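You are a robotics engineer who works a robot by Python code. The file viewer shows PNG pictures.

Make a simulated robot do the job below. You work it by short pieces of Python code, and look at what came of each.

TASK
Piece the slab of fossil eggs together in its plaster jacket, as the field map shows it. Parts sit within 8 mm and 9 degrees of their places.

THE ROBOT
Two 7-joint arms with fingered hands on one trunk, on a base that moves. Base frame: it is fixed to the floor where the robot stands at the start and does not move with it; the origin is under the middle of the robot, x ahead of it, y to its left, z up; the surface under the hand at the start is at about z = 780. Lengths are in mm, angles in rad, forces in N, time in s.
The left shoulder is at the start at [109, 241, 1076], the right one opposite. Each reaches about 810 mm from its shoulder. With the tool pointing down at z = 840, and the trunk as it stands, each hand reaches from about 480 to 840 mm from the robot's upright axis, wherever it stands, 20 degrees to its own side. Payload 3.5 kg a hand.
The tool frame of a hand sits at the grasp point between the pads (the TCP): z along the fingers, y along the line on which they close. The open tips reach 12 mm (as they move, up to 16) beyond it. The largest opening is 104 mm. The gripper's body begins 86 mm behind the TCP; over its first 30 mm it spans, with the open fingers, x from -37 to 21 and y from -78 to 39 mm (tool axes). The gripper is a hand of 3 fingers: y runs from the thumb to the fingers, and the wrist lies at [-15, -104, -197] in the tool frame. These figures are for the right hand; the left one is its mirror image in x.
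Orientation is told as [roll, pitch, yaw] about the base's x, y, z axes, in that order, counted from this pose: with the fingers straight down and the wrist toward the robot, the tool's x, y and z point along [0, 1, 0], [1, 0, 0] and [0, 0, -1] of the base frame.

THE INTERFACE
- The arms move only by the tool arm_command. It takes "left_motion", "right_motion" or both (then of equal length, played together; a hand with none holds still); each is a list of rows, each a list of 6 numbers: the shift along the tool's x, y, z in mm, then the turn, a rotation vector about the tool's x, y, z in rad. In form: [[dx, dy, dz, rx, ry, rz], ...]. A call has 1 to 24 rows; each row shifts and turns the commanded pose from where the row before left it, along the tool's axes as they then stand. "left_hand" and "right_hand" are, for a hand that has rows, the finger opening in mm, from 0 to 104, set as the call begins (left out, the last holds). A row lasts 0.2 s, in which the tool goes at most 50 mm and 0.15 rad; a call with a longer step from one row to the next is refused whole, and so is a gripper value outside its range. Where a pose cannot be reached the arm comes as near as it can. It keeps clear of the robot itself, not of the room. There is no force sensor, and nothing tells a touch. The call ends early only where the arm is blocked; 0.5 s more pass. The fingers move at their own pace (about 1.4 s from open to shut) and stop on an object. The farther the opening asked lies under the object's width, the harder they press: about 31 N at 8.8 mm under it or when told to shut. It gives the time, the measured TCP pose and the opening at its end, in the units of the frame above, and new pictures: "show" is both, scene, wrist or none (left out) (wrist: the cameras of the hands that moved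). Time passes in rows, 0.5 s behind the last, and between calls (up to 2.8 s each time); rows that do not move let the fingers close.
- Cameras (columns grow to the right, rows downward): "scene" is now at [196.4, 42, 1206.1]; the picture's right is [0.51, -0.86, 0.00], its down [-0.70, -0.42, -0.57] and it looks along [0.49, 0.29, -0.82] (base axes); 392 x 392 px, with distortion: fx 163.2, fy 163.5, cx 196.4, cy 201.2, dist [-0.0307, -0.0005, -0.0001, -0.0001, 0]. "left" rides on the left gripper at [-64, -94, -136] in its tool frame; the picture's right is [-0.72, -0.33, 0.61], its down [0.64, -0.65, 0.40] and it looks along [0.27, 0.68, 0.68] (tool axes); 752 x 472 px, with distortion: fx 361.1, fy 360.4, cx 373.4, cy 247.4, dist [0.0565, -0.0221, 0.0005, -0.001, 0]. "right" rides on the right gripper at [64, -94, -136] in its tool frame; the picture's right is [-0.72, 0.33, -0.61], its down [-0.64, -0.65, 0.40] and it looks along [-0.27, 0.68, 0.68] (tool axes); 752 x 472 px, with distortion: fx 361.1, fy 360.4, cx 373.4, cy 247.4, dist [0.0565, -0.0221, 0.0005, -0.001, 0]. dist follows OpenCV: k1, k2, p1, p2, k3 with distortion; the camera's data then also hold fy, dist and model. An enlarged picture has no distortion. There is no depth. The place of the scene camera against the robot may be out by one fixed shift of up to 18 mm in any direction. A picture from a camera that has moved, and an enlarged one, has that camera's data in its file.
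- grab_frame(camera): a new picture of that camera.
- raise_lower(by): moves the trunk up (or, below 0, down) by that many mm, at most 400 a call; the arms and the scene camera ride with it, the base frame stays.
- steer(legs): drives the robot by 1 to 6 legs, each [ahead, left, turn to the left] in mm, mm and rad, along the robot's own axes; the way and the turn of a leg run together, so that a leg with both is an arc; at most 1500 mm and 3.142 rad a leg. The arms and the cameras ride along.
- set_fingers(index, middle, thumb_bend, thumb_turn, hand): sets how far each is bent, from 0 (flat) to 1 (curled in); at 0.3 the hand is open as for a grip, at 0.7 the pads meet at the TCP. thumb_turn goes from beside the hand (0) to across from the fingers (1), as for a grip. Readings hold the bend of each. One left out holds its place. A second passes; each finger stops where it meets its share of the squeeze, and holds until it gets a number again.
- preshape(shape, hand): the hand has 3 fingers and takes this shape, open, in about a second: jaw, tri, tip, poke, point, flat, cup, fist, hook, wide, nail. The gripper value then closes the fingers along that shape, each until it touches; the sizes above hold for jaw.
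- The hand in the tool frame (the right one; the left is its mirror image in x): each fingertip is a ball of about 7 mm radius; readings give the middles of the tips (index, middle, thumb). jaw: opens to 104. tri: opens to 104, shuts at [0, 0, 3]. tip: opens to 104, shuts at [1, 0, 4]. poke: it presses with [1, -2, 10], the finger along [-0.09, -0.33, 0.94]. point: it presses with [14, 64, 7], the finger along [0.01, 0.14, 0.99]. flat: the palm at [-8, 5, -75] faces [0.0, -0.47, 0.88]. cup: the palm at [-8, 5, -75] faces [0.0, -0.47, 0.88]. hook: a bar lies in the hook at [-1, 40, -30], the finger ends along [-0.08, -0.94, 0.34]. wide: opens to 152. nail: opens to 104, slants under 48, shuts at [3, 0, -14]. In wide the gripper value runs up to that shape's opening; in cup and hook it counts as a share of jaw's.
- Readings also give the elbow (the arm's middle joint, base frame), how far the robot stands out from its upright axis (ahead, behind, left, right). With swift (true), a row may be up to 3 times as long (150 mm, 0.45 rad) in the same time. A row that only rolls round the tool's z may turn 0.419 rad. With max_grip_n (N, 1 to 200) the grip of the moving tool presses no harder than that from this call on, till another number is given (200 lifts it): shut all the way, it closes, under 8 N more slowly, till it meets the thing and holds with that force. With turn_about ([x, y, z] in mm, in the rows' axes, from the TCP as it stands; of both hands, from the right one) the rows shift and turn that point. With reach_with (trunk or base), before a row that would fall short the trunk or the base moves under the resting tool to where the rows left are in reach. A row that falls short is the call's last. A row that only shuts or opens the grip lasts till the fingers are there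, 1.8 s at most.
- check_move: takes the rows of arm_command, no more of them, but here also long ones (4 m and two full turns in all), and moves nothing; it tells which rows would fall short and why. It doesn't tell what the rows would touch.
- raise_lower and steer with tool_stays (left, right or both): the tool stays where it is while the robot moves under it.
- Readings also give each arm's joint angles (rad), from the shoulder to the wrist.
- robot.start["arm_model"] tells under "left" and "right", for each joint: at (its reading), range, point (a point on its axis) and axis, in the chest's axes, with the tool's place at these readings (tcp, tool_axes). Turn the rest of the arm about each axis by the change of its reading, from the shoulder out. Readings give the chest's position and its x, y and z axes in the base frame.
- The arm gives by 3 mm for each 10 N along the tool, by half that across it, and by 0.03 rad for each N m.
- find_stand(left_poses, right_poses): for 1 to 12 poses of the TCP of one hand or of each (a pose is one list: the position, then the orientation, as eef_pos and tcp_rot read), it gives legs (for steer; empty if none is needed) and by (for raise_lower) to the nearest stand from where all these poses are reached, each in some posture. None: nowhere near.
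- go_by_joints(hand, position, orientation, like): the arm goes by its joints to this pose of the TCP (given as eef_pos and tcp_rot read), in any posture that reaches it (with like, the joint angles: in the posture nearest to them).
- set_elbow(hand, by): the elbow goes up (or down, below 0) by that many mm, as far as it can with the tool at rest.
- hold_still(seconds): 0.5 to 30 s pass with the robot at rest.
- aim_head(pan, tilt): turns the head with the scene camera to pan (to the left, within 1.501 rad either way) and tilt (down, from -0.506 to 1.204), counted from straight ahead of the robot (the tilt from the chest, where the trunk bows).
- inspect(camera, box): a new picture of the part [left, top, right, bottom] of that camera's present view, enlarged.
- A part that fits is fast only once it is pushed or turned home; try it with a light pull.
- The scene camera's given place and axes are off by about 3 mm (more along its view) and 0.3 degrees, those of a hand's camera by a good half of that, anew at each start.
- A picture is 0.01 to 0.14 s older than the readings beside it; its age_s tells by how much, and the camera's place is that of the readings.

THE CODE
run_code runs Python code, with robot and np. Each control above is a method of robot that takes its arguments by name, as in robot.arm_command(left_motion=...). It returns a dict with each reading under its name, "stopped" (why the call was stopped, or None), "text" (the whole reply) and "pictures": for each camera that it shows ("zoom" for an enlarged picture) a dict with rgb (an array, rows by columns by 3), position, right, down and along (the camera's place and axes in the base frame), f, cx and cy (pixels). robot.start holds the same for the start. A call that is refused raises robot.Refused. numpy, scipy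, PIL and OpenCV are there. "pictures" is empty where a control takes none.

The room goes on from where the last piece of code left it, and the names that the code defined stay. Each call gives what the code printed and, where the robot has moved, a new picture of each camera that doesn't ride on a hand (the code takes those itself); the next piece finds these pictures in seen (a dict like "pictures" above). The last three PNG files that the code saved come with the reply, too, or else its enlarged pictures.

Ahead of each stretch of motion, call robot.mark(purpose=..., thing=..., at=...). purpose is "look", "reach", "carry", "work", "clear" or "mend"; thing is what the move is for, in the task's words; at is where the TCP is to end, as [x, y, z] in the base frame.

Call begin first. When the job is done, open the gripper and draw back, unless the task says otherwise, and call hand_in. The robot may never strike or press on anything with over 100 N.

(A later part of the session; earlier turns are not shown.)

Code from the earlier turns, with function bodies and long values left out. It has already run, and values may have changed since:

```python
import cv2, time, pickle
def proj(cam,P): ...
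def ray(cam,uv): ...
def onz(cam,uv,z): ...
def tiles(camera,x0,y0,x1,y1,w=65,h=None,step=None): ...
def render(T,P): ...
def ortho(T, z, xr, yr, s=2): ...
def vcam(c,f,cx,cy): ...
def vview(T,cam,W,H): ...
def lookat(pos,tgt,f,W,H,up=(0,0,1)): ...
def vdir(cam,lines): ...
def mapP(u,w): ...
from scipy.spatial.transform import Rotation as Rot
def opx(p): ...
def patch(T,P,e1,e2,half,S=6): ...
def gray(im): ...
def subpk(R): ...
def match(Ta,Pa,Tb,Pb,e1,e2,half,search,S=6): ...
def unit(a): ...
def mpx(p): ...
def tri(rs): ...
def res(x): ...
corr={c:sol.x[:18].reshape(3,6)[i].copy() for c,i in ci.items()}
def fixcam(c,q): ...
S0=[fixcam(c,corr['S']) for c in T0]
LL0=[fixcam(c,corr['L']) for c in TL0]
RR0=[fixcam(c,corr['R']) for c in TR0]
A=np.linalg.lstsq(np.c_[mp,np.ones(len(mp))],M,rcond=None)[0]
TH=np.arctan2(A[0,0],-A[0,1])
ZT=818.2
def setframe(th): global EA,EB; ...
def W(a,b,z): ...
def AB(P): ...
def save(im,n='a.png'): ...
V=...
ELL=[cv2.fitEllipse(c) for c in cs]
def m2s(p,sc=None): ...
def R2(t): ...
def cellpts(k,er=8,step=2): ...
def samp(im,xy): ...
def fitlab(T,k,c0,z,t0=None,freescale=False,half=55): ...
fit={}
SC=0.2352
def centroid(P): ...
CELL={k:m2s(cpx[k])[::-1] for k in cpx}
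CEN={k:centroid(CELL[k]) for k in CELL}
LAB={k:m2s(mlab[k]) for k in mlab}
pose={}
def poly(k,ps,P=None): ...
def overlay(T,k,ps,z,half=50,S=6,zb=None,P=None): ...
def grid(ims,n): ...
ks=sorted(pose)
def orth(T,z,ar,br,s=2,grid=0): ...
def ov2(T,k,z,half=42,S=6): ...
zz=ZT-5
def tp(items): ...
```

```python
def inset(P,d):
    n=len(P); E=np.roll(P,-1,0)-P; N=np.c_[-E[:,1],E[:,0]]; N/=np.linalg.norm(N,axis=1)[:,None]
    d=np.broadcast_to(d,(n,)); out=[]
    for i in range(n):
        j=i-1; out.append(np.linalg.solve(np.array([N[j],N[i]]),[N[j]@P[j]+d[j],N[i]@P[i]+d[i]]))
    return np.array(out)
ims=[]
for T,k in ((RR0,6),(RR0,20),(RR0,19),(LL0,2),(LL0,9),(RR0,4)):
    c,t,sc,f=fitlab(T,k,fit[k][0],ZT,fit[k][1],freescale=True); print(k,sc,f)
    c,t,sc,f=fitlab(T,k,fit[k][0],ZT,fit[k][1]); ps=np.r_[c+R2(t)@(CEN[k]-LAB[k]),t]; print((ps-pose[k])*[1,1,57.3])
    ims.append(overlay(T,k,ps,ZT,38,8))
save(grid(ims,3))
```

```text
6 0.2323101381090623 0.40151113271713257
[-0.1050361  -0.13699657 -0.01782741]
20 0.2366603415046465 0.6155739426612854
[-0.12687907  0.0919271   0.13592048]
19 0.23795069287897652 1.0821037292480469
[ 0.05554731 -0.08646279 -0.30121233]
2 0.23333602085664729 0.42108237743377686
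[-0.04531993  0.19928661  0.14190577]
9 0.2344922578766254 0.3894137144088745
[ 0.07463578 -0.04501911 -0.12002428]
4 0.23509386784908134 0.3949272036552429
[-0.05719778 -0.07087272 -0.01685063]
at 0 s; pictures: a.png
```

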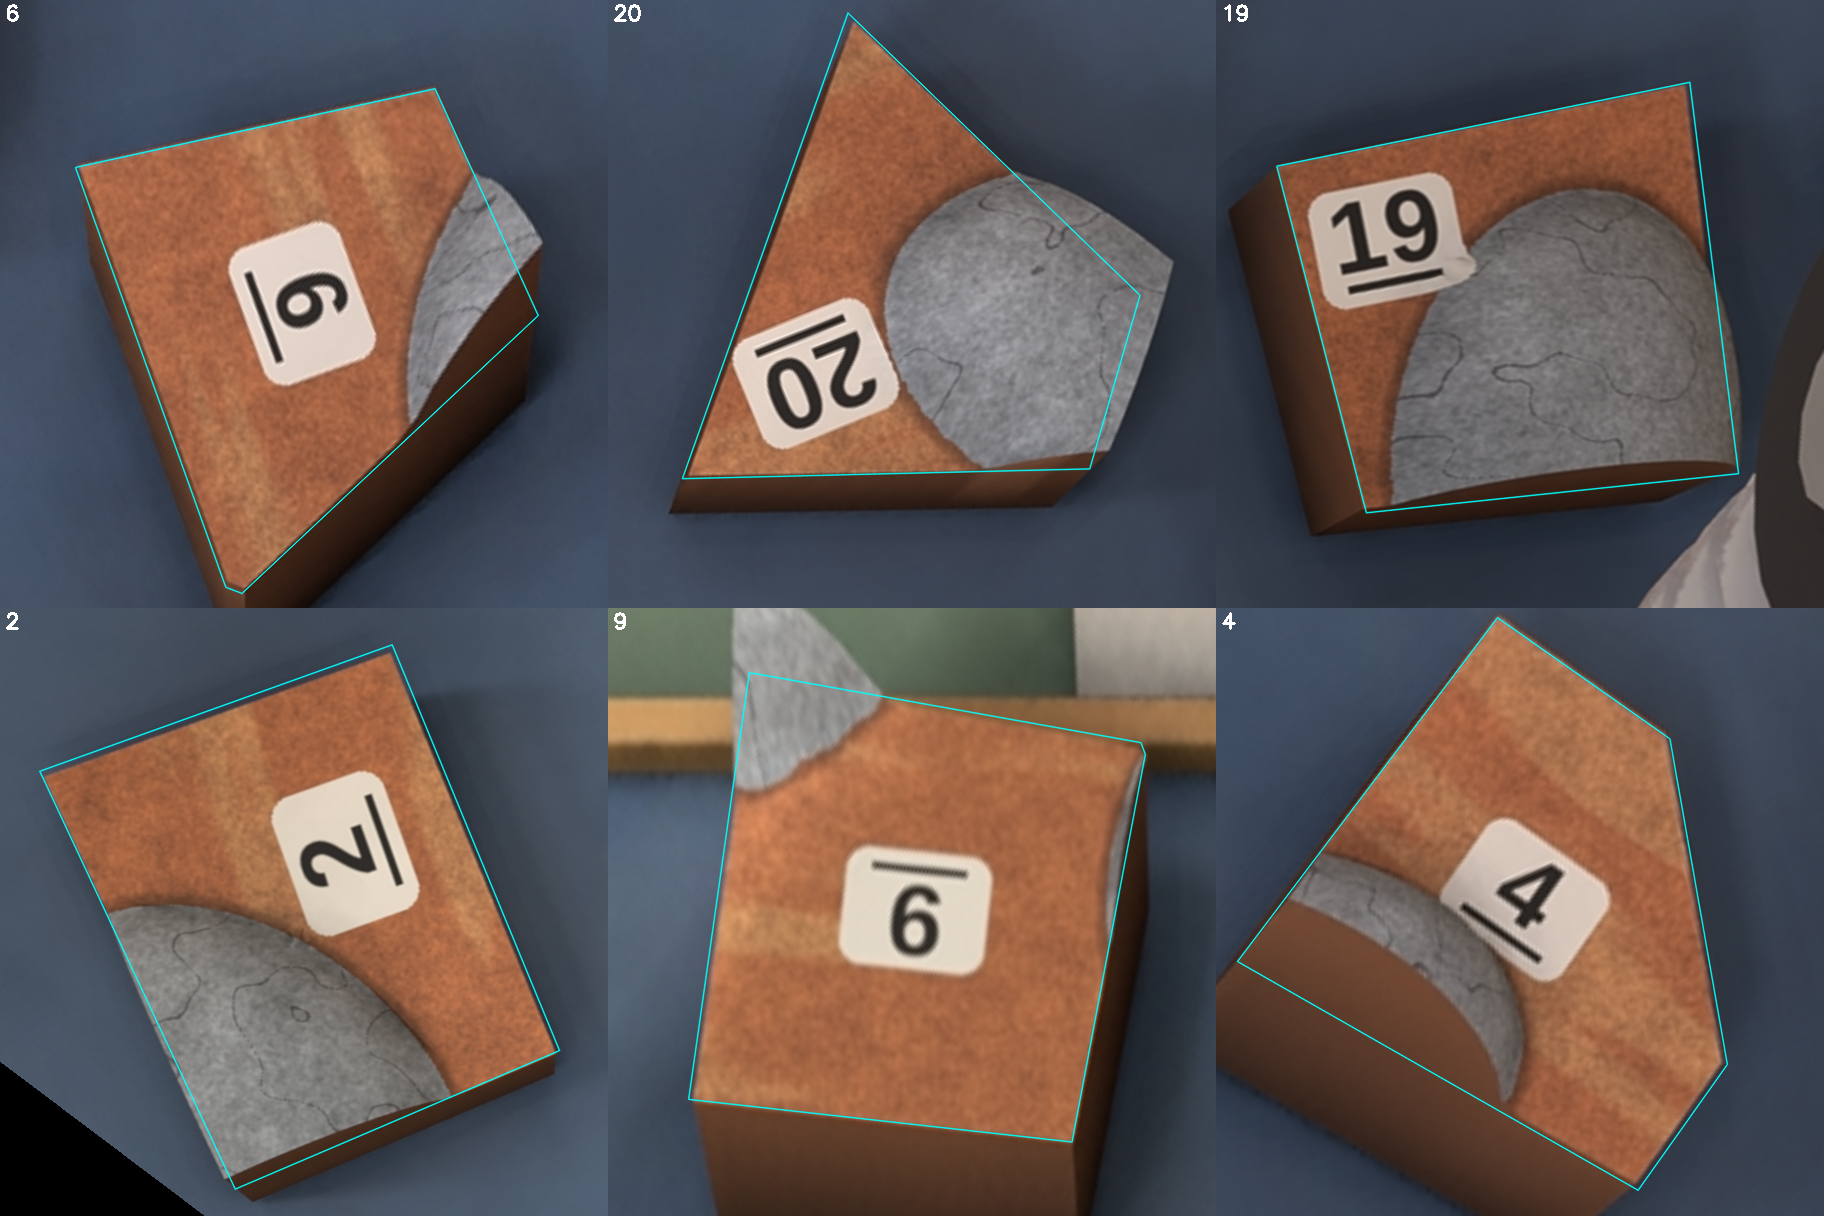

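```python
import os; print(os.cpu_count())
AM=robot.start['arm_model']
def rodr(ax,t):
    K=np.array([[0,-ax[2],ax[1]],[ax[2],0,-ax[0]],[-ax[1],ax[0],0]]); return np.eye(3)+np.sin(t)*K+(1-np.cos(t))*K@K
ARM={h_:dict(at=np.array(m['at']),rng=np.array(m['range']),pt=np.array(m['point']),ax=np.array([unit(np.array(a)) for a in m['axis']]),tcp=np.array(m['tcp']),R=np.array(m['tool_axes']).T) for h_,m in AM.items()}
def fk(hand,q,chest):
    m=ARM[hand]; R=chest[1].copy(); p=chest[0].copy(); pts=[];axs=[]
    for i in range(7):
        pts.append(R@m['pt'][i]+p); axs.append(R@m['ax'][i])
        Ri=rodr(m['ax'][i],q[i]-m['at'][i]); p=p+R@(m['pt'][i]-Ri@m['pt'][i]); R=R@Ri
    return R@m['tcp']+p,R@m['R'],np.array(pts),np.array(axs)
def chest_of(r): return (np.array(r['chest position'],float),np.array(r['chest axes'],float).T)
CH=chest_of(robot.start)
R0T=np.array([[0,1,0],[1,0,0],[0,0,-1.]]).T
def rpy2R(rpy): return Rot.from_euler('xyz',rpy).as_matrix()@R0T
def R2rpy(R): return Rot.from_matrix(R@R0T.T).as_euler('xyz')
for hd in('left','right'):
    p,R,pts,axs=fk(hd,robot.start[hd+'_joint angles'],CH); print(p,R2rpy(R),pts.round(0))
def ik(hand,p,R,q0,chest,it=60,mg=0.03):
    m=ARM[hand]; q=np.array(q0,float); lo=m['rng'][:,0]+mg; hi=m['rng'][:,1]-mg; q=np.clip(q,lo,hi)
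    for _ in range(it):
        pp,RR,pts,axs=fk(hand,q,chest); e=np.r_[(p-pp)/300,Rot.from_matrix(R@RR.T).as_rotvec()]
        if np.linalg.norm(e)<1e-3: return q,True
        J=np.vstack([np.cross(axs,pp-pts).T/300,axs.T]); e=e*min(1,0.5/np.linalg.norm(e))
        free=np.ones(7,bool)
        for _2 in range(3):
            Jf=J*free; dq=Jf.T@np.linalg.solve(Jf@Jf.T+1e-3*np.eye(6),e)
            bad=((q<=lo+1e-9)&(dq<0))|((q>=hi-1e-9)&(dq>0))
            if not bad.any(): break
            free&=~bad
        q=np.clip(q+dq,lo,hi)
    return q,False
def yawrange(hand,p,chest,q0,y0=0):
    q,ok=ik(hand,p,rpy2R([0,0,y0]),q0,chest,200)
    if not ok: return None
    out=[]
    for sg in(-1,1):
        qq=q;y=y0
        while abs(y)<5:
            q2,ok=ik(hand,p,rpy2R([0,0,y+sg*0.1]),qq,chest,30)
            if not ok:break
            qq=q2;y+=sg*0.1
        out.append(round(np.degrees(y)))
    return out
for hd in('left','right'):
    for ab in((5,-17),(-90,50),(100,50),(-90,-80),(100,-80),(-330,190),(-360,-100),(350,140),(350,-70)):
        print(hd,ab,yawrange(hd,W(*ab,835),CH,robot.start[hd+'_joint angles']))
```

```text
2
[ 366.08533929  433.84794888 1030.05078212] [ 5.74053971e-05 -8.78982047e-04  6.83993053e-04] [[ 108.  174. 1076.]
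 [ 108.  242. 1076.]
 [ 108.  327. 1046.]
 [ 124.  534.  999.]
 [ 175.  524. 1077.]
 [ 262.  449. 1227.]
 [ 295.  449. 1183.]]
[ 472.04385187    7.21938405 1092.50568905] [-0.00047538 -0.00048738 -0.00030237] [[ 108. -172. 1076.]
 [ 108. -240. 1076.]
 [ 193. -255. 1104.]
 [ 392. -264. 1181.]
 [ 402. -182. 1223.]
 [ 368.   -8. 1290.]
 [ 401.   -8. 1246.]]
left (5, -17) None
left (-90, 50) [-218, 109]
left (100, 50) [-115, 11]
left (-90, -80) None
left (100, -80) None
left (-330, 190) [-46, 138]
left (-360, -100) [-132, 63]
left (350, 140) None
left (350, -70) None
right (5, -17) None
right (-90, 50) None
right (100, 50) [-29, 69]
right (-90, -80) None
right (100, -80) [-34, 86]
right (-330, 190) None
right (-360, -100) None
right (350, 140) [-80, 40]
right (350, -70) [-286, 63]
at 0 s; pictures: none, as the robot has not moved
```

```python
a=robot.inspect(camera='scene',box=[270,0,392,160])['pictures']['zoom']['rgb']
b=robot.inspect(camera='scene',box=[0,20,122,180])['pictures']['zoom']['rgb']
print(a.shape,b.shape)
save(cv2.resize(np.hstack([b,a]),None,fx=2,fy=2,interpolation=cv2.INTER_CUBIC))
```

```text
(392, 392, 3) (392, 392, 3)
at 0 s; pictures: a.png
```

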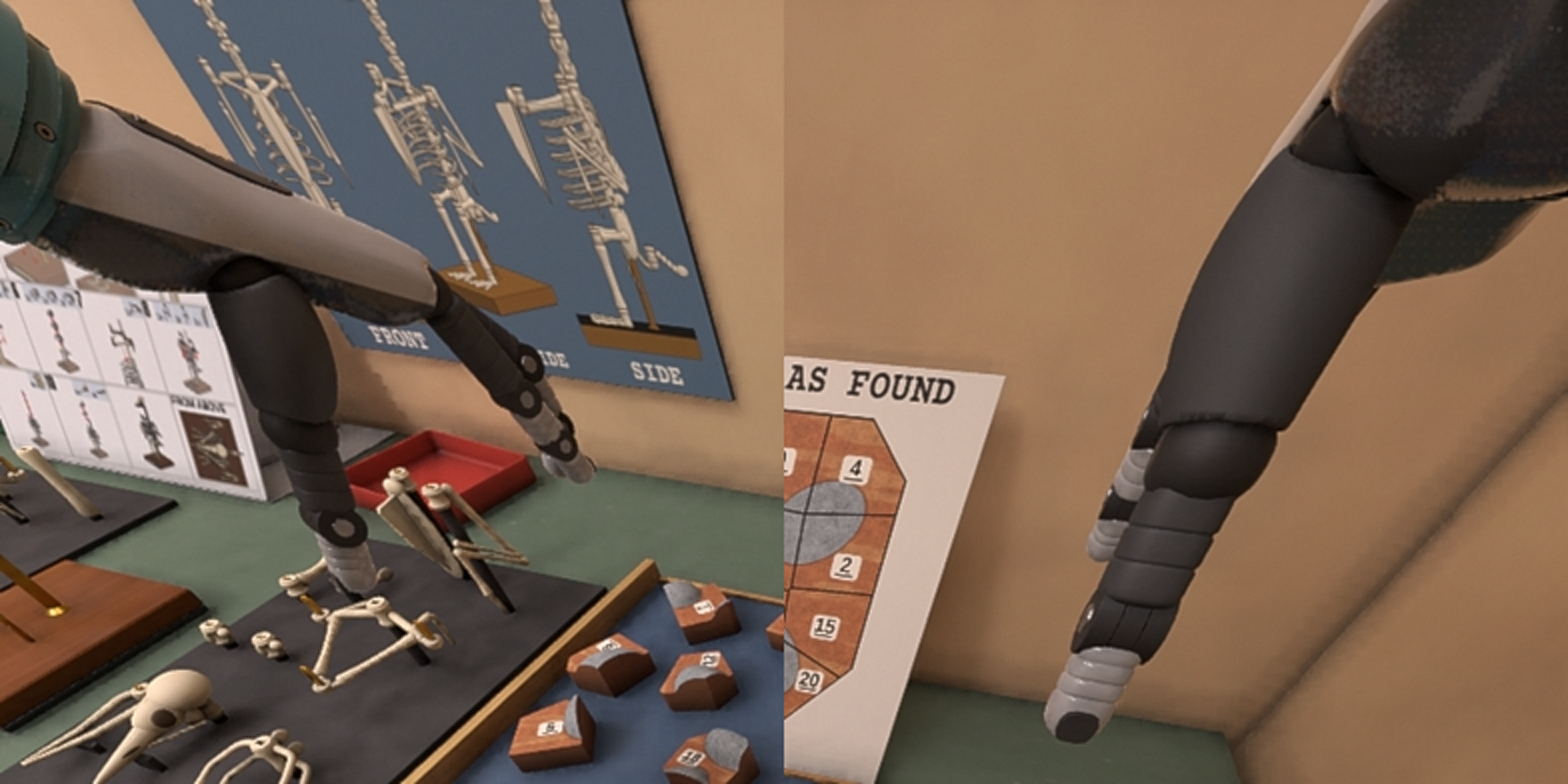

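```python
sc0=fixcam(robot.grab_frame(camera='scene')['pictures']['scene'],corr['S'])
save(cv2.resize(sc0['rgb'],None,fx=3,fy=3,interpolation=cv2.INTER_CUBIC))
def rows_between(p0,R0,p1,R1):
    return list(R0.T@(p1-p0))+list(Rot.from_matrix(R0.T@R1).as_rotvec())
st=robot.start
p0=np.array(st['left_eef_pos']);Ra=rpy2R(st['left_tcp_rot'])
r=robot.check_move(left_motion=[rows_between(p0,Ra,W(5,-17,860),rpy2R([0,0,0]))])
print(r)
r=robot.find_stand(left_poses=[list(W(5,-17,840))+[0,0,0]]); print(r)
```

```text
{'stopped': None, 'text': 'left hand would fall short: row 1 (row 1: joint 4 at its end (1 is at the shoulder); short by 180.0 mm and 0.0 rad; the last pose is in reach with the trunk moved by 50.0 mm; with reach_with the robot looks for a place from which the rows are in reach)\nleft fingertips at the last pose, as now bent (base frame): [[483.0, 206.0, 858.0], [484.0, 223.0, 857.0], [366.0, 212.0, 859.0]]', 'left hand would fall short': 'row 1 (row 1: joint 4 at its end (1 is at the shoulder); short by 180.0 mm and 0.0 rad; the last pose is in reach with the trunk moved by 50.0 mm; with reach_with the robot looks for a place from which the rows are in reach)', 'left fingertips at the last pose, as now bent (base frame)': [[483.0, 206.0, 858.0], [484.0, 223.0, 857.0], [366.0, 212.0, 859.0]], 'pictures': {}}
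{'stopped': None, 'text': 'legs: []\nby: 100.0', 'legs': [], 'by': 100.0, 'pictures': {}}
at 0 s; pictures: scene, a.png
```

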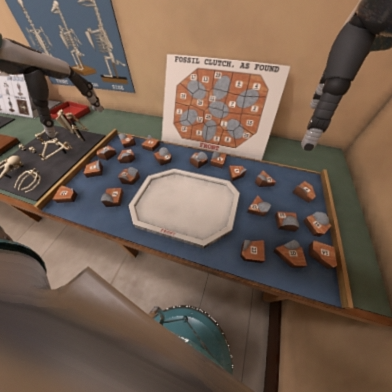

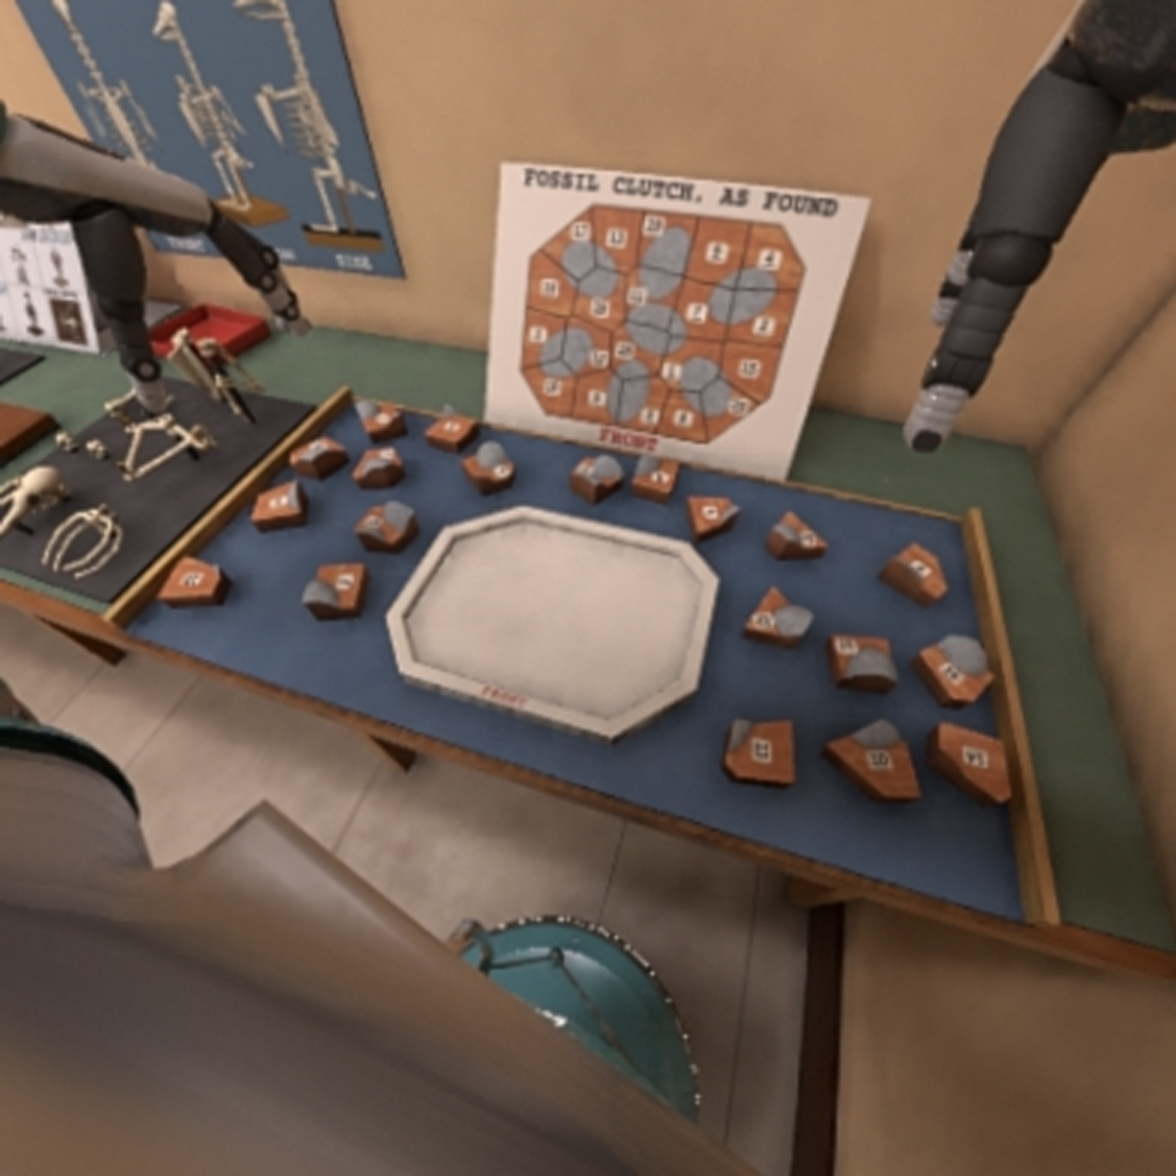

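```python
def g(u,v,z): return AB(onz(sc0,np.array([u,v])/3-1/3,z)).round(0)
print('wall foot',g(812,915,0),g(793,1170,0))
print('table right edge',g(1030,455,780),g(1176,870,780),'back',g(820,408,780),g(300,328,780))
print('robot base',g(560,918,250),g(700,1100,250))
print('board top', [np.r_[AB(A.T@[x,y,1]),(A.T@[x,y,1])[2]].round(0) for x,y in((0,60),(1400,60),(700,1100))])
# tray side wall: front corner foot vs top
def oz(px,py,z): 
    P=W(-450+px/2,260-py/2,ZT); c=S0[0]['position']; return AB(c+(P-c)*(z-c[2])/(ZT-c[2])).round(1)
print('left foot',oz(137,868,798),oz(137,78,798),'right foot',oz(1709,868,798),oz(1709,78,798))
for z in(825,830,835,840): print(z,oz(84,858,z),oz(66,858,z),oz(84,14,z),oz(1740,858,z),oz(1758,858,z))
for z in(803,806,810): print('back',z,oz(900,66,z),oz(900,57,z))
def brodr(ax,t):
    K=np.array([[0,-ax[2],ax[1]],[ax[2],0,-ax[0]],[-ax[1],ax[0],0]]); return np.eye(3)+np.sin(t)[:,None,None]*K+(1-np.cos(t))[:,None,None]*(K@K)
def bfk(hand,q,chest):
    m=ARM[hand];N=len(q); R=np.repeat(chest[1][None],N,0); p=np.repeat(chest[0][None],N,0); pts=[];axs=[]
    for i in range(7):
        pts.append(R@m['pt'][i]+p); axs.append(R@m['ax'][i])
        Ri=brodr(m['ax'][i],q[:,i]-m['at'][i]); p=p+np.einsum('nij,nj->ni',R,m['pt'][i]-Ri@m['pt'][i]); R=R@Ri
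    return R@m['tcp']+p,R@m['R'],np.stack(pts,1),np.stack(axs,1)
def bik(hand,p,R,q0,chest,it=50,mg=0.06):
    m=ARM[hand]; lo=m['rng'][:,0]+mg; hi=m['rng'][:,1]-mg; q=np.clip(np.array(q0,float),lo,hi); ok=np.zeros(len(q),bool); act=np.arange(len(q))
    for _ in range(it):
        qa=q[act]; pp,RR,pts,axs=bfk(hand,qa,chest); e=np.c_[(p[act]-pp)/300,Rot.from_matrix(R[act]@RR.transpose(0,2,1)).as_rotvec()]
        ne=np.linalg.norm(e,axis=1); done=ne<2e-3; ok[act[done]]=True
        J=np.concatenate([np.cross(axs,pp[:,None]-pts)/300,axs],2).transpose(0,2,1); e=e*np.minimum(1,0.5/(ne+1e-9))[:,None]
        free=np.ones(qa.shape,bool)
        for _2 in range(2):
            Jf=J*free[:,None]; dq=np.einsum('nji,nj->ni',Jf,np.linalg.solve(Jf@Jf.transpose(0,2,1)+2e-3*np.eye(6),e[...,None])[...,0])
            free&=~(((qa<=lo+1e-9)&(dq<0))|((qa>=hi-1e-9)&(dq>0)))
        q[act[~done]]=np.clip(qa+dq,lo,hi)[~done]; act=act[~done]
        if not len(act):break
    return q,ok
def standchest(a,b,dh,zc,pitch):
    Rz=Rot.from_euler('z',TH+dh).as_matrix(); return (W(a,b,zc)+Rz@np.array([89,0,0]),Rz@Rot.from_euler('y',pitch).as_matrix())
def toolR(psi): # psi: turn to the left from the table's b axis
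    return Rot.from_euler('z',np.atleast_1d(psi)[:,None]+TH).as_matrix()@R0T
SEED={'left':[0.3,0.7,0.3,1.7,0.8,-0.9,0.3],'right':[0.3,-0.7,-0.3,1.7,-0.8,0.9,-0.3]}
print(ARM['left']['rng'],ARM['right']['rng'])
```

```text
wall foot [554. -83.] [ 553. -485.]
table right edge [548. 452.] [563. -92.] back [254. 470.] [-667.  450.]
robot base [  61. -250.] [ 327. -405.]
board top [array([-188.,  409., 1050.]), array([ 208.,  409., 1050.]), array([ 10., 262., 795.])]
left foot [-407.5 -168.9] [-407.5  246.5] right foot [ 419.2 -168.9] [419.2 246.5]
825 [-398.8 -170.8] [-407.6 -170.8] [-398.8  243.9] [ 414.8 -170.8] [ 423.6 -170.8]
830 [-392.  -172.1] [-400.8 -172.1] [-392.   237.1] [ 410.9 -172.1] [ 419.7 -172.1]
835 [-385.3 -173.4] [-393.9 -173.4] [-385.3  230.4] [ 407.1 -173.4] [ 415.7 -173.4]
840 [-378.5 -174.7] [-387.  -174.7] [-378.5  223.7] [ 403.3 -174.7] [ 411.8 -174.7]
back 803 [ -4.7 246.4] [ -4.7 251.1]
back 806 [ -3.8 242.6] [ -3.8 247.2]
back 810 [ -2.5 237.5] [ -2.5 242.1]
[[-1.15192  2.96706]
 [-0.40143  2.56563]
 [-2.56563  2.56563]
 [ 0.03491  2.51327]
 [-2.86234  2.86234]
 [-2.00713  2.00713]
 [-3.00197  3.00197]] [[-1.15192  2.96706]
 [-0.40143  2.56563]
 [-2.56563  2.56563]
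 [ 0.03491  2.51327]
 [-2.86234  2.86234]
 [-2.00713  2.00713]
 [-3.00197  3.00197]]
at 0 s; pictures: none, as the robot has not moved
```

```python
rng=np.random.default_rng(0)
PS=np.radians(np.arange(-180,180,15))
def seeds(hand,n):
    sg=1 if hand=='left' else -1
    q=np.c_[rng.uniform(-0.3,1.6,n),rng.uniform(0.1,1.5,n),sg*rng.uniform(-0.6,1.4,n),rng.uniform(0.8,2.2,n),rng.uniform(-2.5,2.5,n),rng.uniform(-1.6,1.6,n),rng.uniform(-2.5,2.5,n)]
    return q
def feas(hand,pts,chest,ns=6):
    P=np.array([p for p in pts for _ in PS for _ in range(ns)]); R=toolR(np.array([s_ for p in pts for s_ in PS for _ in range(ns)]))
    q,ok=bik(hand,P,R,seeds(hand,len(P)),chest,40)
    el=bfk(hand,q,chest)[2][:,3]; ok&=(AB(el)[:,0]<490)
    return ok.reshape(len(pts),len(PS),ns).any(2)
t=time.time()
print(' '*22+''.join('|' if i%6==0 else ' ' for i in range(24)))
for b,zc,pt in((-480,1181,0.2),(-480,1281,0.1),(-560,1181,0.2),(-560,1281,0.1),(-640,1181,0.2)):
    ch=standchest(5,b,0,zc,pt); print(b,zc)
    L=[(5,-17),(-90,50),(100,50),(-90,-80),(100,-80),(-320,190),(-350,-100),(0,180)]
    F=feas('left',[W(*ab,835) for ab in L],ch)
    for ab,f in zip(L,F): print('   %-18s'%str(ab),''.join('#' if x else '.' for x in f))
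print(time.time()-t)
```

```text
|     |     |     |     
-480 1181
   (5, -17)           ################.#....#.
   (-90, 50)          #################..#####
   (100, 50)          ....###########.........
   (-90, -80)         #.##.###########.....###
   (100, -80)         ###############.........
   (-320, 190)        ........###########.....
   (-350, -100)       #############...########
   (0, 180)           .......#########........
-480 1281
   (5, -17)           #################.##....
   (-90, 50)          ...################.#...
   (100, 50)          .....##########.........
   (-90, -80)         ###################.###.
   (100, -80)         .#.############.........
   (-320, 190)        .........#########......
   (-350, -100)       ######################.#
   (0, 180)           .........#####..........
-560 1181
   (5, -17)           ...################.....
   (-90, 50)          .....#############......
   (100, 50)          .......#######..........
   (-90, -80)         ################.#....##
   (100, -80)         ..##############........
   (-320, 190)        ...........#####........
   (-350, -100)       ########################
   (0, 180)           ........................
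-560 1281
   (5, -17)           ....#############.......
   (-90, 50)          ......############......
   (100, 50)          ........#####...........
   (-90, -80)         ##################.##.##
   (100, -80)         ....###########.........
   (-320, 190)        ........................
   (-350, -100)       ########################
   (0, 180)           ........................
-640 1181
   (5, -17)           ......###########.......
   (-90, 50)          ........#########.......
   (100, 50)          ........................
   (-90, -80)         ..####################..
   (100, -80)         .....##########.........
   (-320, 190)        ........................
   (-350, -100)       ###.####################
   (0, 180)           ........................
2.956974983215332
at 0 s; pictures: none, as the robot has not moved
```

```python
INS=0.35; PH=20.3; EH=14.0; RIM=8.4
PP={k:inset(CELL[k],INS) for k in CELL}
EG=[]
for (c,(w_,h_),an) in ELL:
    a_=np.radians(an); EG.append((m2s(c),np.array([np.cos(a_),-np.sin(a_)])/(183*SC/2+0.3),np.array([np.sin(a_),np.cos(a_)])/(268*SC/2+0.3)))
def eggh(q):
    q=np.asarray(q,float); hh=np.zeros(q.shape[:-1])
    for c,e1,e2 in EG:
        r2=((q-c)@e1)**2+((q-c)@e2)**2; hh=np.maximum(hh,EH*np.sqrt(np.clip(1-r2,0,1)))
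    return hh
def normals(P):
    E=np.roll(P,-1,0)-P; L=np.linalg.norm(E,axis=1); return np.c_[E[:,1],-E[:,0]]/L[:,None],E/L[:,None],L  # outward
def sdist(P,q):
    N,E,L=normals(P); d=q[...,None,:]-P; t=np.clip((d*E).sum(-1),0,L); dist=np.linalg.norm(d-t[...,None]*E,axis=-1).min(-1)
    return np.where(((d*N).sum(-1)<0).all(-1),-dist,dist)
def contact(P,o,u,r=7.):
    # ball on the line o+t*u, coming from +u
    N,E,L=normals(P); best=None
    for i in range(len(P)):
        dn=N[i]@u
        if dn<0.6: continue
        t=(r+N[i]@(P[i]-o))/dn; c=o+t*u; s_=(c-P[i])@E[i]
        if 0<=s_<=L[i]: return t,i,min(s_,L[i]-s_),np.degrees(np.arctan2(u[0]*N[i][1]-u[1]*N[i][0],dn)),c
    return None
FX={'right':(6,-11,0),'left':(-6,11,0)}
def ydir(psi): return np.array([-np.sin(psi),np.cos(psi)])
def xdir(psi): return np.array([-np.cos(psi),-np.sin(psi)])
def mkgrip(k,hand,psi,s_):
    u=ydir(psi); x=xdir(psi); o=CEN[k]+s_*x
    C=[contact(PP[k],o+FX[hand][0]*x,u),contact(PP[k],o+FX[hand][1]*x,u),contact(PP[k],o,-u)]
    if any(c is None for c in C): return None
    tf=(C[0][0]+C[1][0])/2; tt=C[2][0]
    return dict(k=k,hand=hand,psi=psi,s=s_,tcp=o+u*(tf-tt)/2,w=tf+tt-14,balls=np.array([c[4] for c in C]),dev=np.array([c[3] for c in C]),mg=min(c[2] for c in C),faces=[c[1] for c in C])
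G={}
for k in ks:
    G[k]=[]
    for hand in FX:
        for psi in np.radians(np.arange(-180,180,3)):
            for s_ in np.arange(-14,14.1,1.0):
                g_=mkgrip(k,hand,psi,s_)
                if g_ and np.abs(g_['dev']).max()<=14 and g_['mg']>=2 and g_['w']<80: G[k].append(g_)
    grp={}
    for g_ in G[k]:
        if g_['hand']=='left': grp.setdefault(tuple(g_['faces']),[]).append(g_)
    out=[]
    for f,l in grp.items():
        b=min(l,key=lambda g_:np.abs(g_['dev']).max()-min(g_['mg'],6)+0.1*abs(g_['s'])); out.append('%d(dev%.0f mg%.0f w%.0f)'%(round(np.degrees(b['psi'])),np.abs(b['dev']).max(),b['mg'],b['w']))
    print(k,len(G[k]),' '.join(out))
```

```text
1 831 -177(dev2 mg7 w48) -90(dev4 mg6 w56) 3(dev2 mg14 w48) 90(dev4 mg6 w57)
2 1552 -177(dev3 mg15 w45) -87(dev3 mg12 w56) 3(dev3 mg18 w45) 93(dev3 mg12 w56)
3 764 -171(dev14 mg10 w49) -93(dev3 mg9 w45) 9(dev14 mg7 w49) 87(dev3 mg15 w44)
4 435 -177(dev3 mg6 w51) 3(dev3 mg4 w51) 90(dev2 mg6 w56)
5 665 -168(dev12 mg8 w53) -90(dev4 mg11 w51) 12(dev12 mg7 w52) 90(dev4 mg12 w51)
6 493 -177(dev3 mg12 w47) 3(dev3 mg6 w46)
7 1332 -180(dev4 mg17 w47) -93(dev7 mg13 w54) 0(dev4 mg12 w48) 87(dev7 mg10 w54)
8 795 -171(dev9 mg7 w53) -93(dev5 mg8 w48) 9(dev9 mg10 w53) 87(dev5 mg12 w47)
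9 1673 177(dev3 mg14 w52) -93(dev1 mg16 w49) -3(dev3 mg13 w51) 87(dev1 mg13 w49)
10 265 -171(dev11 mg5 w55) -42(dev8 mg4 w48) 9(dev11 mg6 w52) 138(dev8 mg6 w49)
11 1064 174(dev2 mg13 w48) -90(dev9 mg8 w51) -6(dev2 mg11 w48) 90(dev9 mg9 w50)
12 451 -147(dev9 mg2 w59) -90(dev4 mg7 w52) -24(dev11 mg7 w50) 90(dev4 mg6 w52) 156(dev11 mg4 w48)
13 897 177(dev3 mg6 w52) -81(dev6 mg9 w46) -3(dev3 mg14 w52) 99(dev6 mg13 w45)
14 546 -93(dev3 mg7 w51) -15(dev13 mg11 w46) 87(dev3 mg10 w52) 165(dev13 mg11 w45)
15 530 -87(dev3 mg10 w54) -9(dev12 mg14 w44) 93(dev3 mg6 w54) 171(dev12 mg11 w45)
16 605 171(dev4 mg9 w49) -87(dev8 mg10 w53) -9(dev4 mg6 w49) 39(dev8 mg2 w58) 93(dev8 mg6 w52)
17 308 -144(dev4 mg2 w46) 39(dev1 mg11 w46)
18 544 -174(dev11 mg6 w51) -90(dev4 mg7 w56) 6(dev11 mg6 w50) 90(dev4 mg7 w55)
19 1333 177(dev3 mg12 w46) -90(dev4 mg11 w49) -3(dev3 mg17 w46) 90(dev4 mg11 w49)
20 294 -129(dev3 mg9 w46) 48(dev3 mg2 w46)
at 0 s; pictures: none, as the robot has not moved
```

```python
JC=np.array([5.35,-16.8]); ZF=811.0
def wrap(a): return (a+np.pi)%(2*np.pi)-np.pi
def pickpose(g_,ps): return ps[:2]+R2(ps[2])@(g_['tcp']-CEN[g_['k']]), g_['psi']+ps[2]
def groups(k):
    grp={}
    for g_ in G[k]: grp.setdefault((g_['hand'],int(np.round(np.degrees(g_['psi'])/30))%12),[]).append(g_)
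    return {key:min(l,key=lambda g_:np.abs(g_['dev']).max()-min(g_['mg'],6)+0.1*abs(g_['s'])) for key,l in grp.items()}
def postok(hand,q,ch):
    pts=bfk(hand,q,ch)[2]; el=pts[:,3]; loc=(pts-ch[0])@ch[1]; sg=1 if hand=='left' else -1
    ok=(AB(el)[:,0]<490)&(el[:,2]>930)
    ok&=(loc[:,3,1]*sg>215)|(loc[:,3,0]>210)
    ok&=(loc[:,5,0]>200)|(loc[:,5,1]*sg>260)
    return ok
def carryfeas(gl,ch,ns=8,nst=8,mg=0.08):
    out=np.zeros((len(gl),2)); 
    for hand in FX:
        idx=[i for i,g_ in enumerate(gl) if g_['hand']==hand]
        if not idx: continue
        p0=[];p1=[];y0=[];dy=[]
        for i in idx:
            g_=gl[i]; ab,y=pickpose(g_,pose[g_['k']]); d=wrap(g_['psi']-y)
            for dd in (d,d-np.sign(d)*2*np.pi if abs(d)>2.3 else d):
                p0+=[W(*ab,825)]*ns; p1+=[W(*(g_['tcp']+JC),840)]*ns; y0+=[y]*ns; dy+=[dd]*ns
        p0,p1,y0,dy=map(np.array,(p0,p1,y0,dy))
        q,ok=bik(hand,p0,toolR(y0),seeds(hand,len(p0)),ch,40,mg); ok&=postok(hand,q,ch)
        for t_ in np.linspace(0,1,nst+1).tolist()+[1.01]:
            a_=np.nonzero(ok)[0]
            if not len(a_): break
            tt=min(t_,1); p=p0*(1-tt)+p1*tt; p[:,2]=885 if t_<=1 else 840
            q[a_],o2=bik(hand,p[a_],toolR(y0+dy*tt)[a_],q[a_],ch,15,mg); ok[a_]=o2&postok(hand,q[a_],ch)
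        out[idx]=ok.reshape(len(idx),2,ns).mean(2)
    return out
GL=[g_ for k in ks for g_ in groups(k).values()]
print(len(GL))
t=time.time()
for a_,b,zc,pt in((5,-460,1181,0.2),(5,-460,1181,0.1),(5,-410,1181,0.1),(5,-410,1250,0.1),(5,-460,1130,0.2),(5,-500,1130,0.2),(5,-460,1250,0.2)):
    F=carryfeas(GL,standchest(a_,b,0,zc,pt)).max(1)
    print(a_,b,zc,pt,int((F>0).sum()),'|',' '.join('%d:'%k+','.join(sorted(set(g_['hand'][0]+str(int(round(np.degrees(g_['psi'])/45)*45)) for g_,f in zip(GL,F) if g_['k']==k and f>0))) for k in ks))
print(time.time()-t)
```

```text
182
5 -460 1181 0.2 47 | 1:l-180,l-90 2:l0,r0 3:l-180 4:r0,r90 5:l-180,l-90,l90 6:r-180 7:l-180,l-90 8:l-180,l-90,l90 9:l-90 10:r-180 11:l0,r0,r90 12:l-135,l-45,l-90,l135 13:l0 14: 15:l-90,l0 16:r0,r180,r90 17:r45 18:l-180,l-90,l0,l90,r90 19:r-90,r0,r90 20:r-135
5 -460 1181 0.1 47 | 1:l-180,l-90,r-90 2:l0,r0 3:l-180 4:r0,r90 5:l-180,l-90,l90 6:r-180 7:l-180,l-90 8:l-180,l-90,l90 9:l-90 10:r-180,r135 11:l0,r0,r90 12:l-135,l-45,l-90,l135 13:l0,r0 14: 15: 16:r0,r180 17:r45 18:l-180,l-90,l0,l90,r90 19:r-90,r0,r90 20:r-135
5 -410 1181 0.1 42 | 1:l-180,l-90,r-90 2:l0 3:l-180,l90 4:r-180,r0,r90 5:l-180,l-90,l90 6:r-180 7:l-180,l-90 8:l-180,l90 9:l-90,l180 10: 11:l-90,l0,r0,r90 12:l-135,l-90,l135,l90 13:l0,r-90 14: 15: 16:r180 17:r45 18:l-180,l-90,l90,r90 19:r180,r90 20:r-135
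5 -410 1250 0.1 48 | 1:l-180,l-90,r-90 2:l0,r0 3:l-180 4:r0,r90 5:l-180,l-90,l90 6:r-180 7:l-180,l-90 8:l-180,l90 9:l-90 10:r-180,r135 11:l0,l90,r0,r90 12:l-135,l-45,l-90,l135,l90 13:l0,r0 14: 15:l-90 16:r0,r180,r45 17:r45 18:l-180,l-90,l90,r90 19:r-90,r180,r90 20:r-135
5 -460 1130 0.2 40 | 1:l-90 2:r0 3:l-180 4:r0,r90 5:l-180,l-90 6:r-180 7:l-180,l-90 8:l-180,l-90,l90 9:l-90 10:r-180 11:l0,r0,r90 12:l-135,l135,l90 13:l0 14: 15:l-90,l0 16:r0,r180 17:r45 18:l-180,l-90,l0,l90,r90 19:r-90,r180,r90 20:r-135
5 -500 1130 0.2 46 | 1:l-180,l-90,r-90 2:l0,r0 3:l-180 4:r0,r90 5:l-180,l-90,l0,l90 6:r0 7:l-90 8:l-180,l-90 9:l-90 10:r-180,r135 11:l0,r0,r90 12:l-135,l-45,l135 13:l0,r0 14:r0,r90 15: 16:r0,r180 17:r45 18:l-180,l-90,l0,l90,r90 19:r-90,r90 20:r-135,r45
5 -460 1250 0.2 49 | 1:l-180,l-90 2:l0,r0 3:l-180 4:r0,r90 5:l-180,l-90,l0,l90 6:r0 7:l-90 8:l-180,l-90 9: 10:r135 11:l0,r0,r90 12:l-135,l-45,l-90,l135 13:l0,r0 14:r0 15:l-90,l0 16:r0,r180,r45,r90 17:r45 18:l-180,l-90,l0,l90,r90 19:r-90,r0,r90 20:r-135,r45
12.517719507217407
at 0 s; pictures: none, as the robot has not moved
```

```python
robot.mark(purpose='reach',thing='plaster jacket',at=[366.7,432.3,1149.4])
r=robot.raise_lower(by=120); print(r['text']); last=r
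```

```text
time_s: 2.1
left_eef_pos: [367.0, 432.1, 1149.5]
left_tcp_rot: [-0.002, 0.003, 0.001]
left_grip_width: 103.5
left_shape: jaw
left_bend: [0.3, 0.3, 0.3, 0.97]
left_fingertips: [[-5.5, 58.0, 2.7], [11.0, 58.7, 4.4], [-0.1, -59.5, 1.1]]
left_joint angles: [0.342, 1.276, 0.623, 2.171, 1.443, -1.862, 0.433]
left_elbow: [102.8, 536.6, 1132.7]
right_eef_pos: [473.5, 4.5, 1211.8]
right_tcp_rot: [0.001, -0.003, 0.001]
right_grip_width: 103.7
right_shape: jaw
right_bend: [0.3, 0.3, 0.3, 0.97]
right_fingertips: [[5.7, 58.3, 3.1], [-11.0, 58.5, 4.1], [-0.4, -59.4, 1.8]]
right_joint angles: [2.129, 0.209, -1.349, 1.662, -1.775, 1.759, -1.733]
right_elbow: [341.1, -275.0, 1328.5]
trunk travel left (down, up): [-295.0, 459.0]
robot x, y, heading: [-0.9, 0.9, -0.002]
stands out: [549.0, 240.0, 603.0, 335.0]
chest position: [47.7, -0.7, 1201.9]
chest axes: [[0.9913, 0.0, -0.1319], [0.0, 1.0, 0.0], [0.1319, -0.0001, 0.9913]]
head pan, tilt: [0.534, 0.96]
at 2 s; pictures: scene
```

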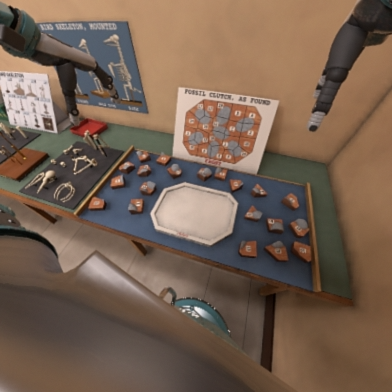

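```python
T1=tiles('scene',80,85,335,300)
s1=robot.grab_frame(camera='scene')['pictures']['scene']; print({k:v for k,v in s1.items() if k!='rgb'})
print([AB(onz(s1,p,820)).round(0) for p in((95,252),(130,274),(160,295),(205,338),(240,368))], AB(s1['position']))
def standchest(a,b,dh,zc):
    pitch=max(0.132-0.001*(zc-1201),0); x=2+46.5*pitch/0.132
    Rz=Rot.from_euler('z',TH+dh).as_matrix(); return (W(a,b,zc)+Rz@np.array([x,0,0]),Rz@Rot.from_euler('y',pitch).as_matrix())
RES={}
t=time.time()
for a_ in(-70,5,80):
  for b in(-380,-420,-460,-500):
    for zc in(1140,1200,1260):
      F=carryfeas(GL,standchest(a_,b,0,zc)).max(1); RES[a_,b,zc]=F
      print(a_,b,zc,int((F>0).sum()),'missing',[k for k in ks if not any(f>0 and g_['k']==k for g_,f in zip(GL,F))])
print(time.time()-t)
```

```text
{'position': array([ 142.4,   41.9, 1329.1]), 'right': array([ 5.094e-01, -8.605e-01, -1.000e-04]), 'down': array([-0.705 , -0.4172, -0.5735]), 'along': array([ 0.4935,  0.2922, -0.8192]), 'f': 163.2, 'cx': 196.4, 'cy': 201.2, 'fy': 163.5, 'dist': array([-0.0307, -0.0005, -0.0001, -0.0001,  0.    ]), 'model': 'radial', 'age_s': 0.022}
[array([-248., -274.]), array([-108., -297.]), array([  -2., -319.]), array([ 142., -371.]), array([ 233., -400.])] [ 106.50695728 -330.06308193]
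-70 -380 1140 52 missing [2, 15]
-70 -380 1200 59 missing [2, 7]
-70 -380 1260 52 missing [6, 9, 15]
-70 -420 1140 56 missing [2]
-70 -420 1200 57 missing [6]
-70 -420 1260 53 missing [7, 9, 15]
-70 -460 1140 55 missing [6]
-70 -460 1200 50 missing [6, 9]
-70 -460 1260 46 missing [3, 9, 11]
-70 -500 1140 52 missing [6, 9]
-70 -500 1200 47 missing [3, 9]
-70 -500 1260 27 missing [1, 3, 6, 7, 9, 11]
5 -380 1140 44 missing [14, 15, 16, 20]
5 -380 1200 45 missing [14]
5 -380 1260 50 missing [6]
5 -420 1140 38 missing [14, 16]
5 -420 1200 48 missing [6, 14]
5 -420 1260 41 missing [3, 9]
5 -460 1140 43 missing [14]
5 -460 1200 39 missing [2, 3, 9]
5 -460 1260 39 missing [1, 3, 6, 9]
5 -500 1140 40 missing [3, 9, 15]
5 -500 1200 38 missing [1, 3, 6, 9]
5 -500 1260 29 missing [1, 3, 6, 7, 9, 11]
80 -380 1140 37 missing [10, 14, 16, 20]
80 -380 1200 45 missing [10, 14, 16]
80 -380 1260 39 missing [6, 10, 14, 16]
80 -420 1140 37 missing [3, 10, 14, 15, 16, 20]
80 -420 1200 41 missing [6, 10, 14, 16]
80 -420 1260 34 missing [6, 14, 16]
80 -460 1140 47 missing [10, 14, 16]
80 -460 1200 42 missing [14]
80 -460 1260 32 missing [3, 6, 7, 9, 10, 14]
80 -500 1140 38 missing [14, 16]
80 -500 1200 32 missing [3, 6, 7, 9, 10, 14]
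80 -500 1260 14 missing [1, 3, 6, 7, 9, 10, 11, 13, 14, 16, 17, 20]
64.77321600914001
at 2 s; pictures: 092_zoom.png, 093_zoom.png, 094_zoom.png
```

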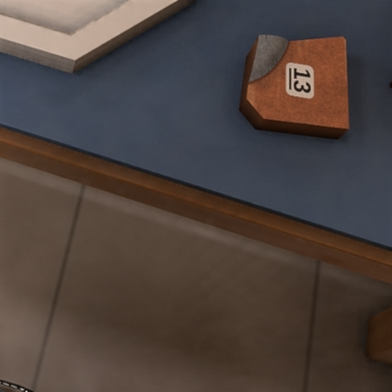

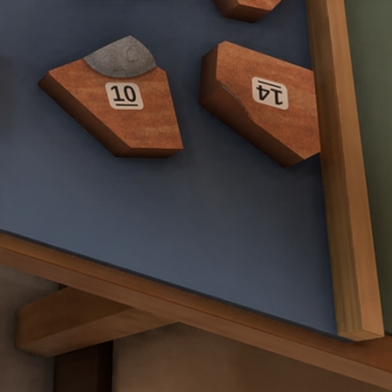

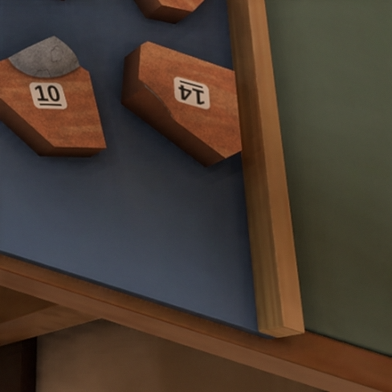

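```python
def opts(F): 
    for k in ks: print('  ',k,' '.join('%s%d(%.0f>%.2f)'%(g_['hand'][0],round(np.degrees(g_['psi'])),np.degrees(wrap(pickpose(g_,pose[k])[1])),f) for g_,f in zip(GL,F) if g_['k']==k and f>0))
for st_ in((-70,-400,0,1200),(-40,-400,0,1200),(-110,-400,0,1200)):
    F=carryfeas(GL,standchest(*st_),ns=24).max(1); RES[st_]=F; print(st_); opts(F)
z=robot.inspect(camera='scene',box=[60,180,330,392])['pictures']['zoom']
im=(255*(z['rgb']/255.)**0.6).astype(np.uint8); save(cv2.resize(im,None,fx=3,fy=3,interpolation=cv2.INTER_CUBIC)); zund=z
```

```text
(-70, -400, 0, 1200)
   1 r-90(49>0.12) l-90(49>0.08)
   2 r-87(22>0.25) r3(112>0.50)
   3 r-171(8>0.46) r-93(86>0.38)
   4 r3(-32>0.42) r90(55>0.71)
   5 l-168(-137>0.50) l-90(-59>0.21) l90(121>0.17)
   6 r-177(113>0.88)
   7 l-93(46>0.21)
   8 l-171(-10>0.33) l-93(68>0.08)
   9 l-105(69>0.12) l-93(81>0.12)
   10 r-168(-152>0.42) r135(151>0.62) r138(154>0.62)
   11 r-18(-40>0.25) r-6(-28>0.33) r90(68>0.62) l-18(-40>0.42) l-6(-28>0.25)
   12 l-147(-34>0.33) l-90(23>0.33) l-24(89>0.21) l90(-157>0.25) l156(-91>0.54)
   13 r177(94>0.58) r-81(-164>0.25) r-75(-158>0.21)
   14 r-93(87>0.04) r-18(162>0.25) r-15(165>0.38) r87(-93>0.12) r162(-18>0.17) r165(-15>0.12)
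   15 l-87(111>0.21) l-9(-171>0.12)
   16 r171(126>0.62) r-87(-132>0.25) r-18(-63>0.50) r-9(-54>0.58) r48(3>0.38) r93(48>0.58) r162(117>0.58)
   17 r39(-45>0.67) r45(-39>0.42)
   18 r6(-1>0.38) r90(83>0.38) l-174(179>0.33) l-90(-97>0.38) l6(-1>0.21)
   19 r177(-171>0.67) r-90(-78>0.12) r-3(9>0.58) r90(102>0.67)
   20 r-138(64>0.38) r-129(73>0.67)
(-40, -400, 0, 1200)
   1 r-90(49>0.21) l-177(-38>0.46) l-90(49>0.25)
   2 r-87(22>0.25) r3(112>0.33) l3(112>0.12)
   3 r-171(8>0.46)
   4 r3(-32>0.33) r90(55>0.71)
   5 l-168(-137>0.46) l-90(-59>0.33) l90(121>0.08)
   6 r-177(113>0.71)
   7 l-93(46>0.29)
   8 l-171(-10>0.29) l-93(68>0.17)
   9 l-105(69>0.29) l-93(81>0.08)
   10 r-168(-152>0.38) r135(151>0.58) r138(154>0.50)
   11 r-18(-40>0.33) r-6(-28>0.38) r90(68>0.58) l-18(-40>0.25) l-6(-28>0.42)
   12 l-147(-34>0.33) l-90(23>0.29) l-24(89>0.21) l90(-157>0.12) l156(-91>0.58)
   13 r177(94>0.25) r-81(-164>0.29) r-75(-158>0.38) l-3(-86>0.67)
   14 r-18(162>0.25) r-15(165>0.29) r87(-93>0.21) r162(-18>0.04) r165(-15>0.08)
   15 l-87(111>0.12) l-9(-171>0.29)
   16 r171(126>0.75) r-87(-132>0.29) r-18(-63>0.42) r-9(-54>0.62) r48(3>0.12) r93(48>0.29) r162(117>0.62)
   17 r39(-45>0.38) r45(-39>0.42)
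   18 r6(-1>0.83) r90(83>0.54) l-174(179>0.38) l-90(-97>0.42) l6(-1>0.12) l90(83>0.08)
   19 r177(-171>0.58) r-90(-78>0.21) r-3(9>0.21) r90(102>0.71)
   20 r-138(64>0.42) r-129(73>0.71)
(-110, -400, 0, 1200)
   1 r-177(-38>0.58) r-90(49>0.17)
   2 r-87(22>0.08) r3(112>0.42)
   3 r-171(8>0.54) r-93(86>0.33) r87(-94>0.29)
   4 r3(-32>0.46) r90(55>0.67)
   5 l-168(-137>0.42) l-90(-59>0.29)
   6 r-177(113>0.71)
   7 l-93(46>0.17)
   8 l-171(-10>0.17) l-93(68>0.08)
   9 l-105(69>0.46)
   10 r-168(-152>0.42) r135(151>0.58) r138(154>0.50)
   11 r-18(-40>0.29) r-6(-28>0.50) r90(68>0.50) l-18(-40>0.33) l-6(-28>0.42)
   12 r-90(23>0.17) r-24(89>0.54) l-147(-34>0.25) l-90(23>0.21) l-24(89>0.12) l156(-91>0.54)
   13 r177(94>0.54) r-81(-164>0.29) r-75(-158>0.21)
   14 r-93(87>0.21) r-18(162>0.29) r-15(165>0.17) r87(-93>0.17) r162(-18>0.12) r165(-15>0.12)
   15 l-87(111>0.04)
   16 r171(126>0.62) r-87(-132>0.29) r-18(-63>0.42) r-9(-54>0.54) r48(3>0.25) r93(48>0.67) r162(117>0.71)
   17 r39(-45>0.54) r45(-39>0.50)
   18 r90(83>0.50) l-174(179>0.50) l-90(-97>0.46) l6(-1>0.42)
   19 r177(-171>0.54) r-90(-78>0.17) r-3(9>0.58) r90(102>0.54)
   20 r-138(64>0.58) r-129(73>0.54)
at 2 s; pictures: a.png
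```

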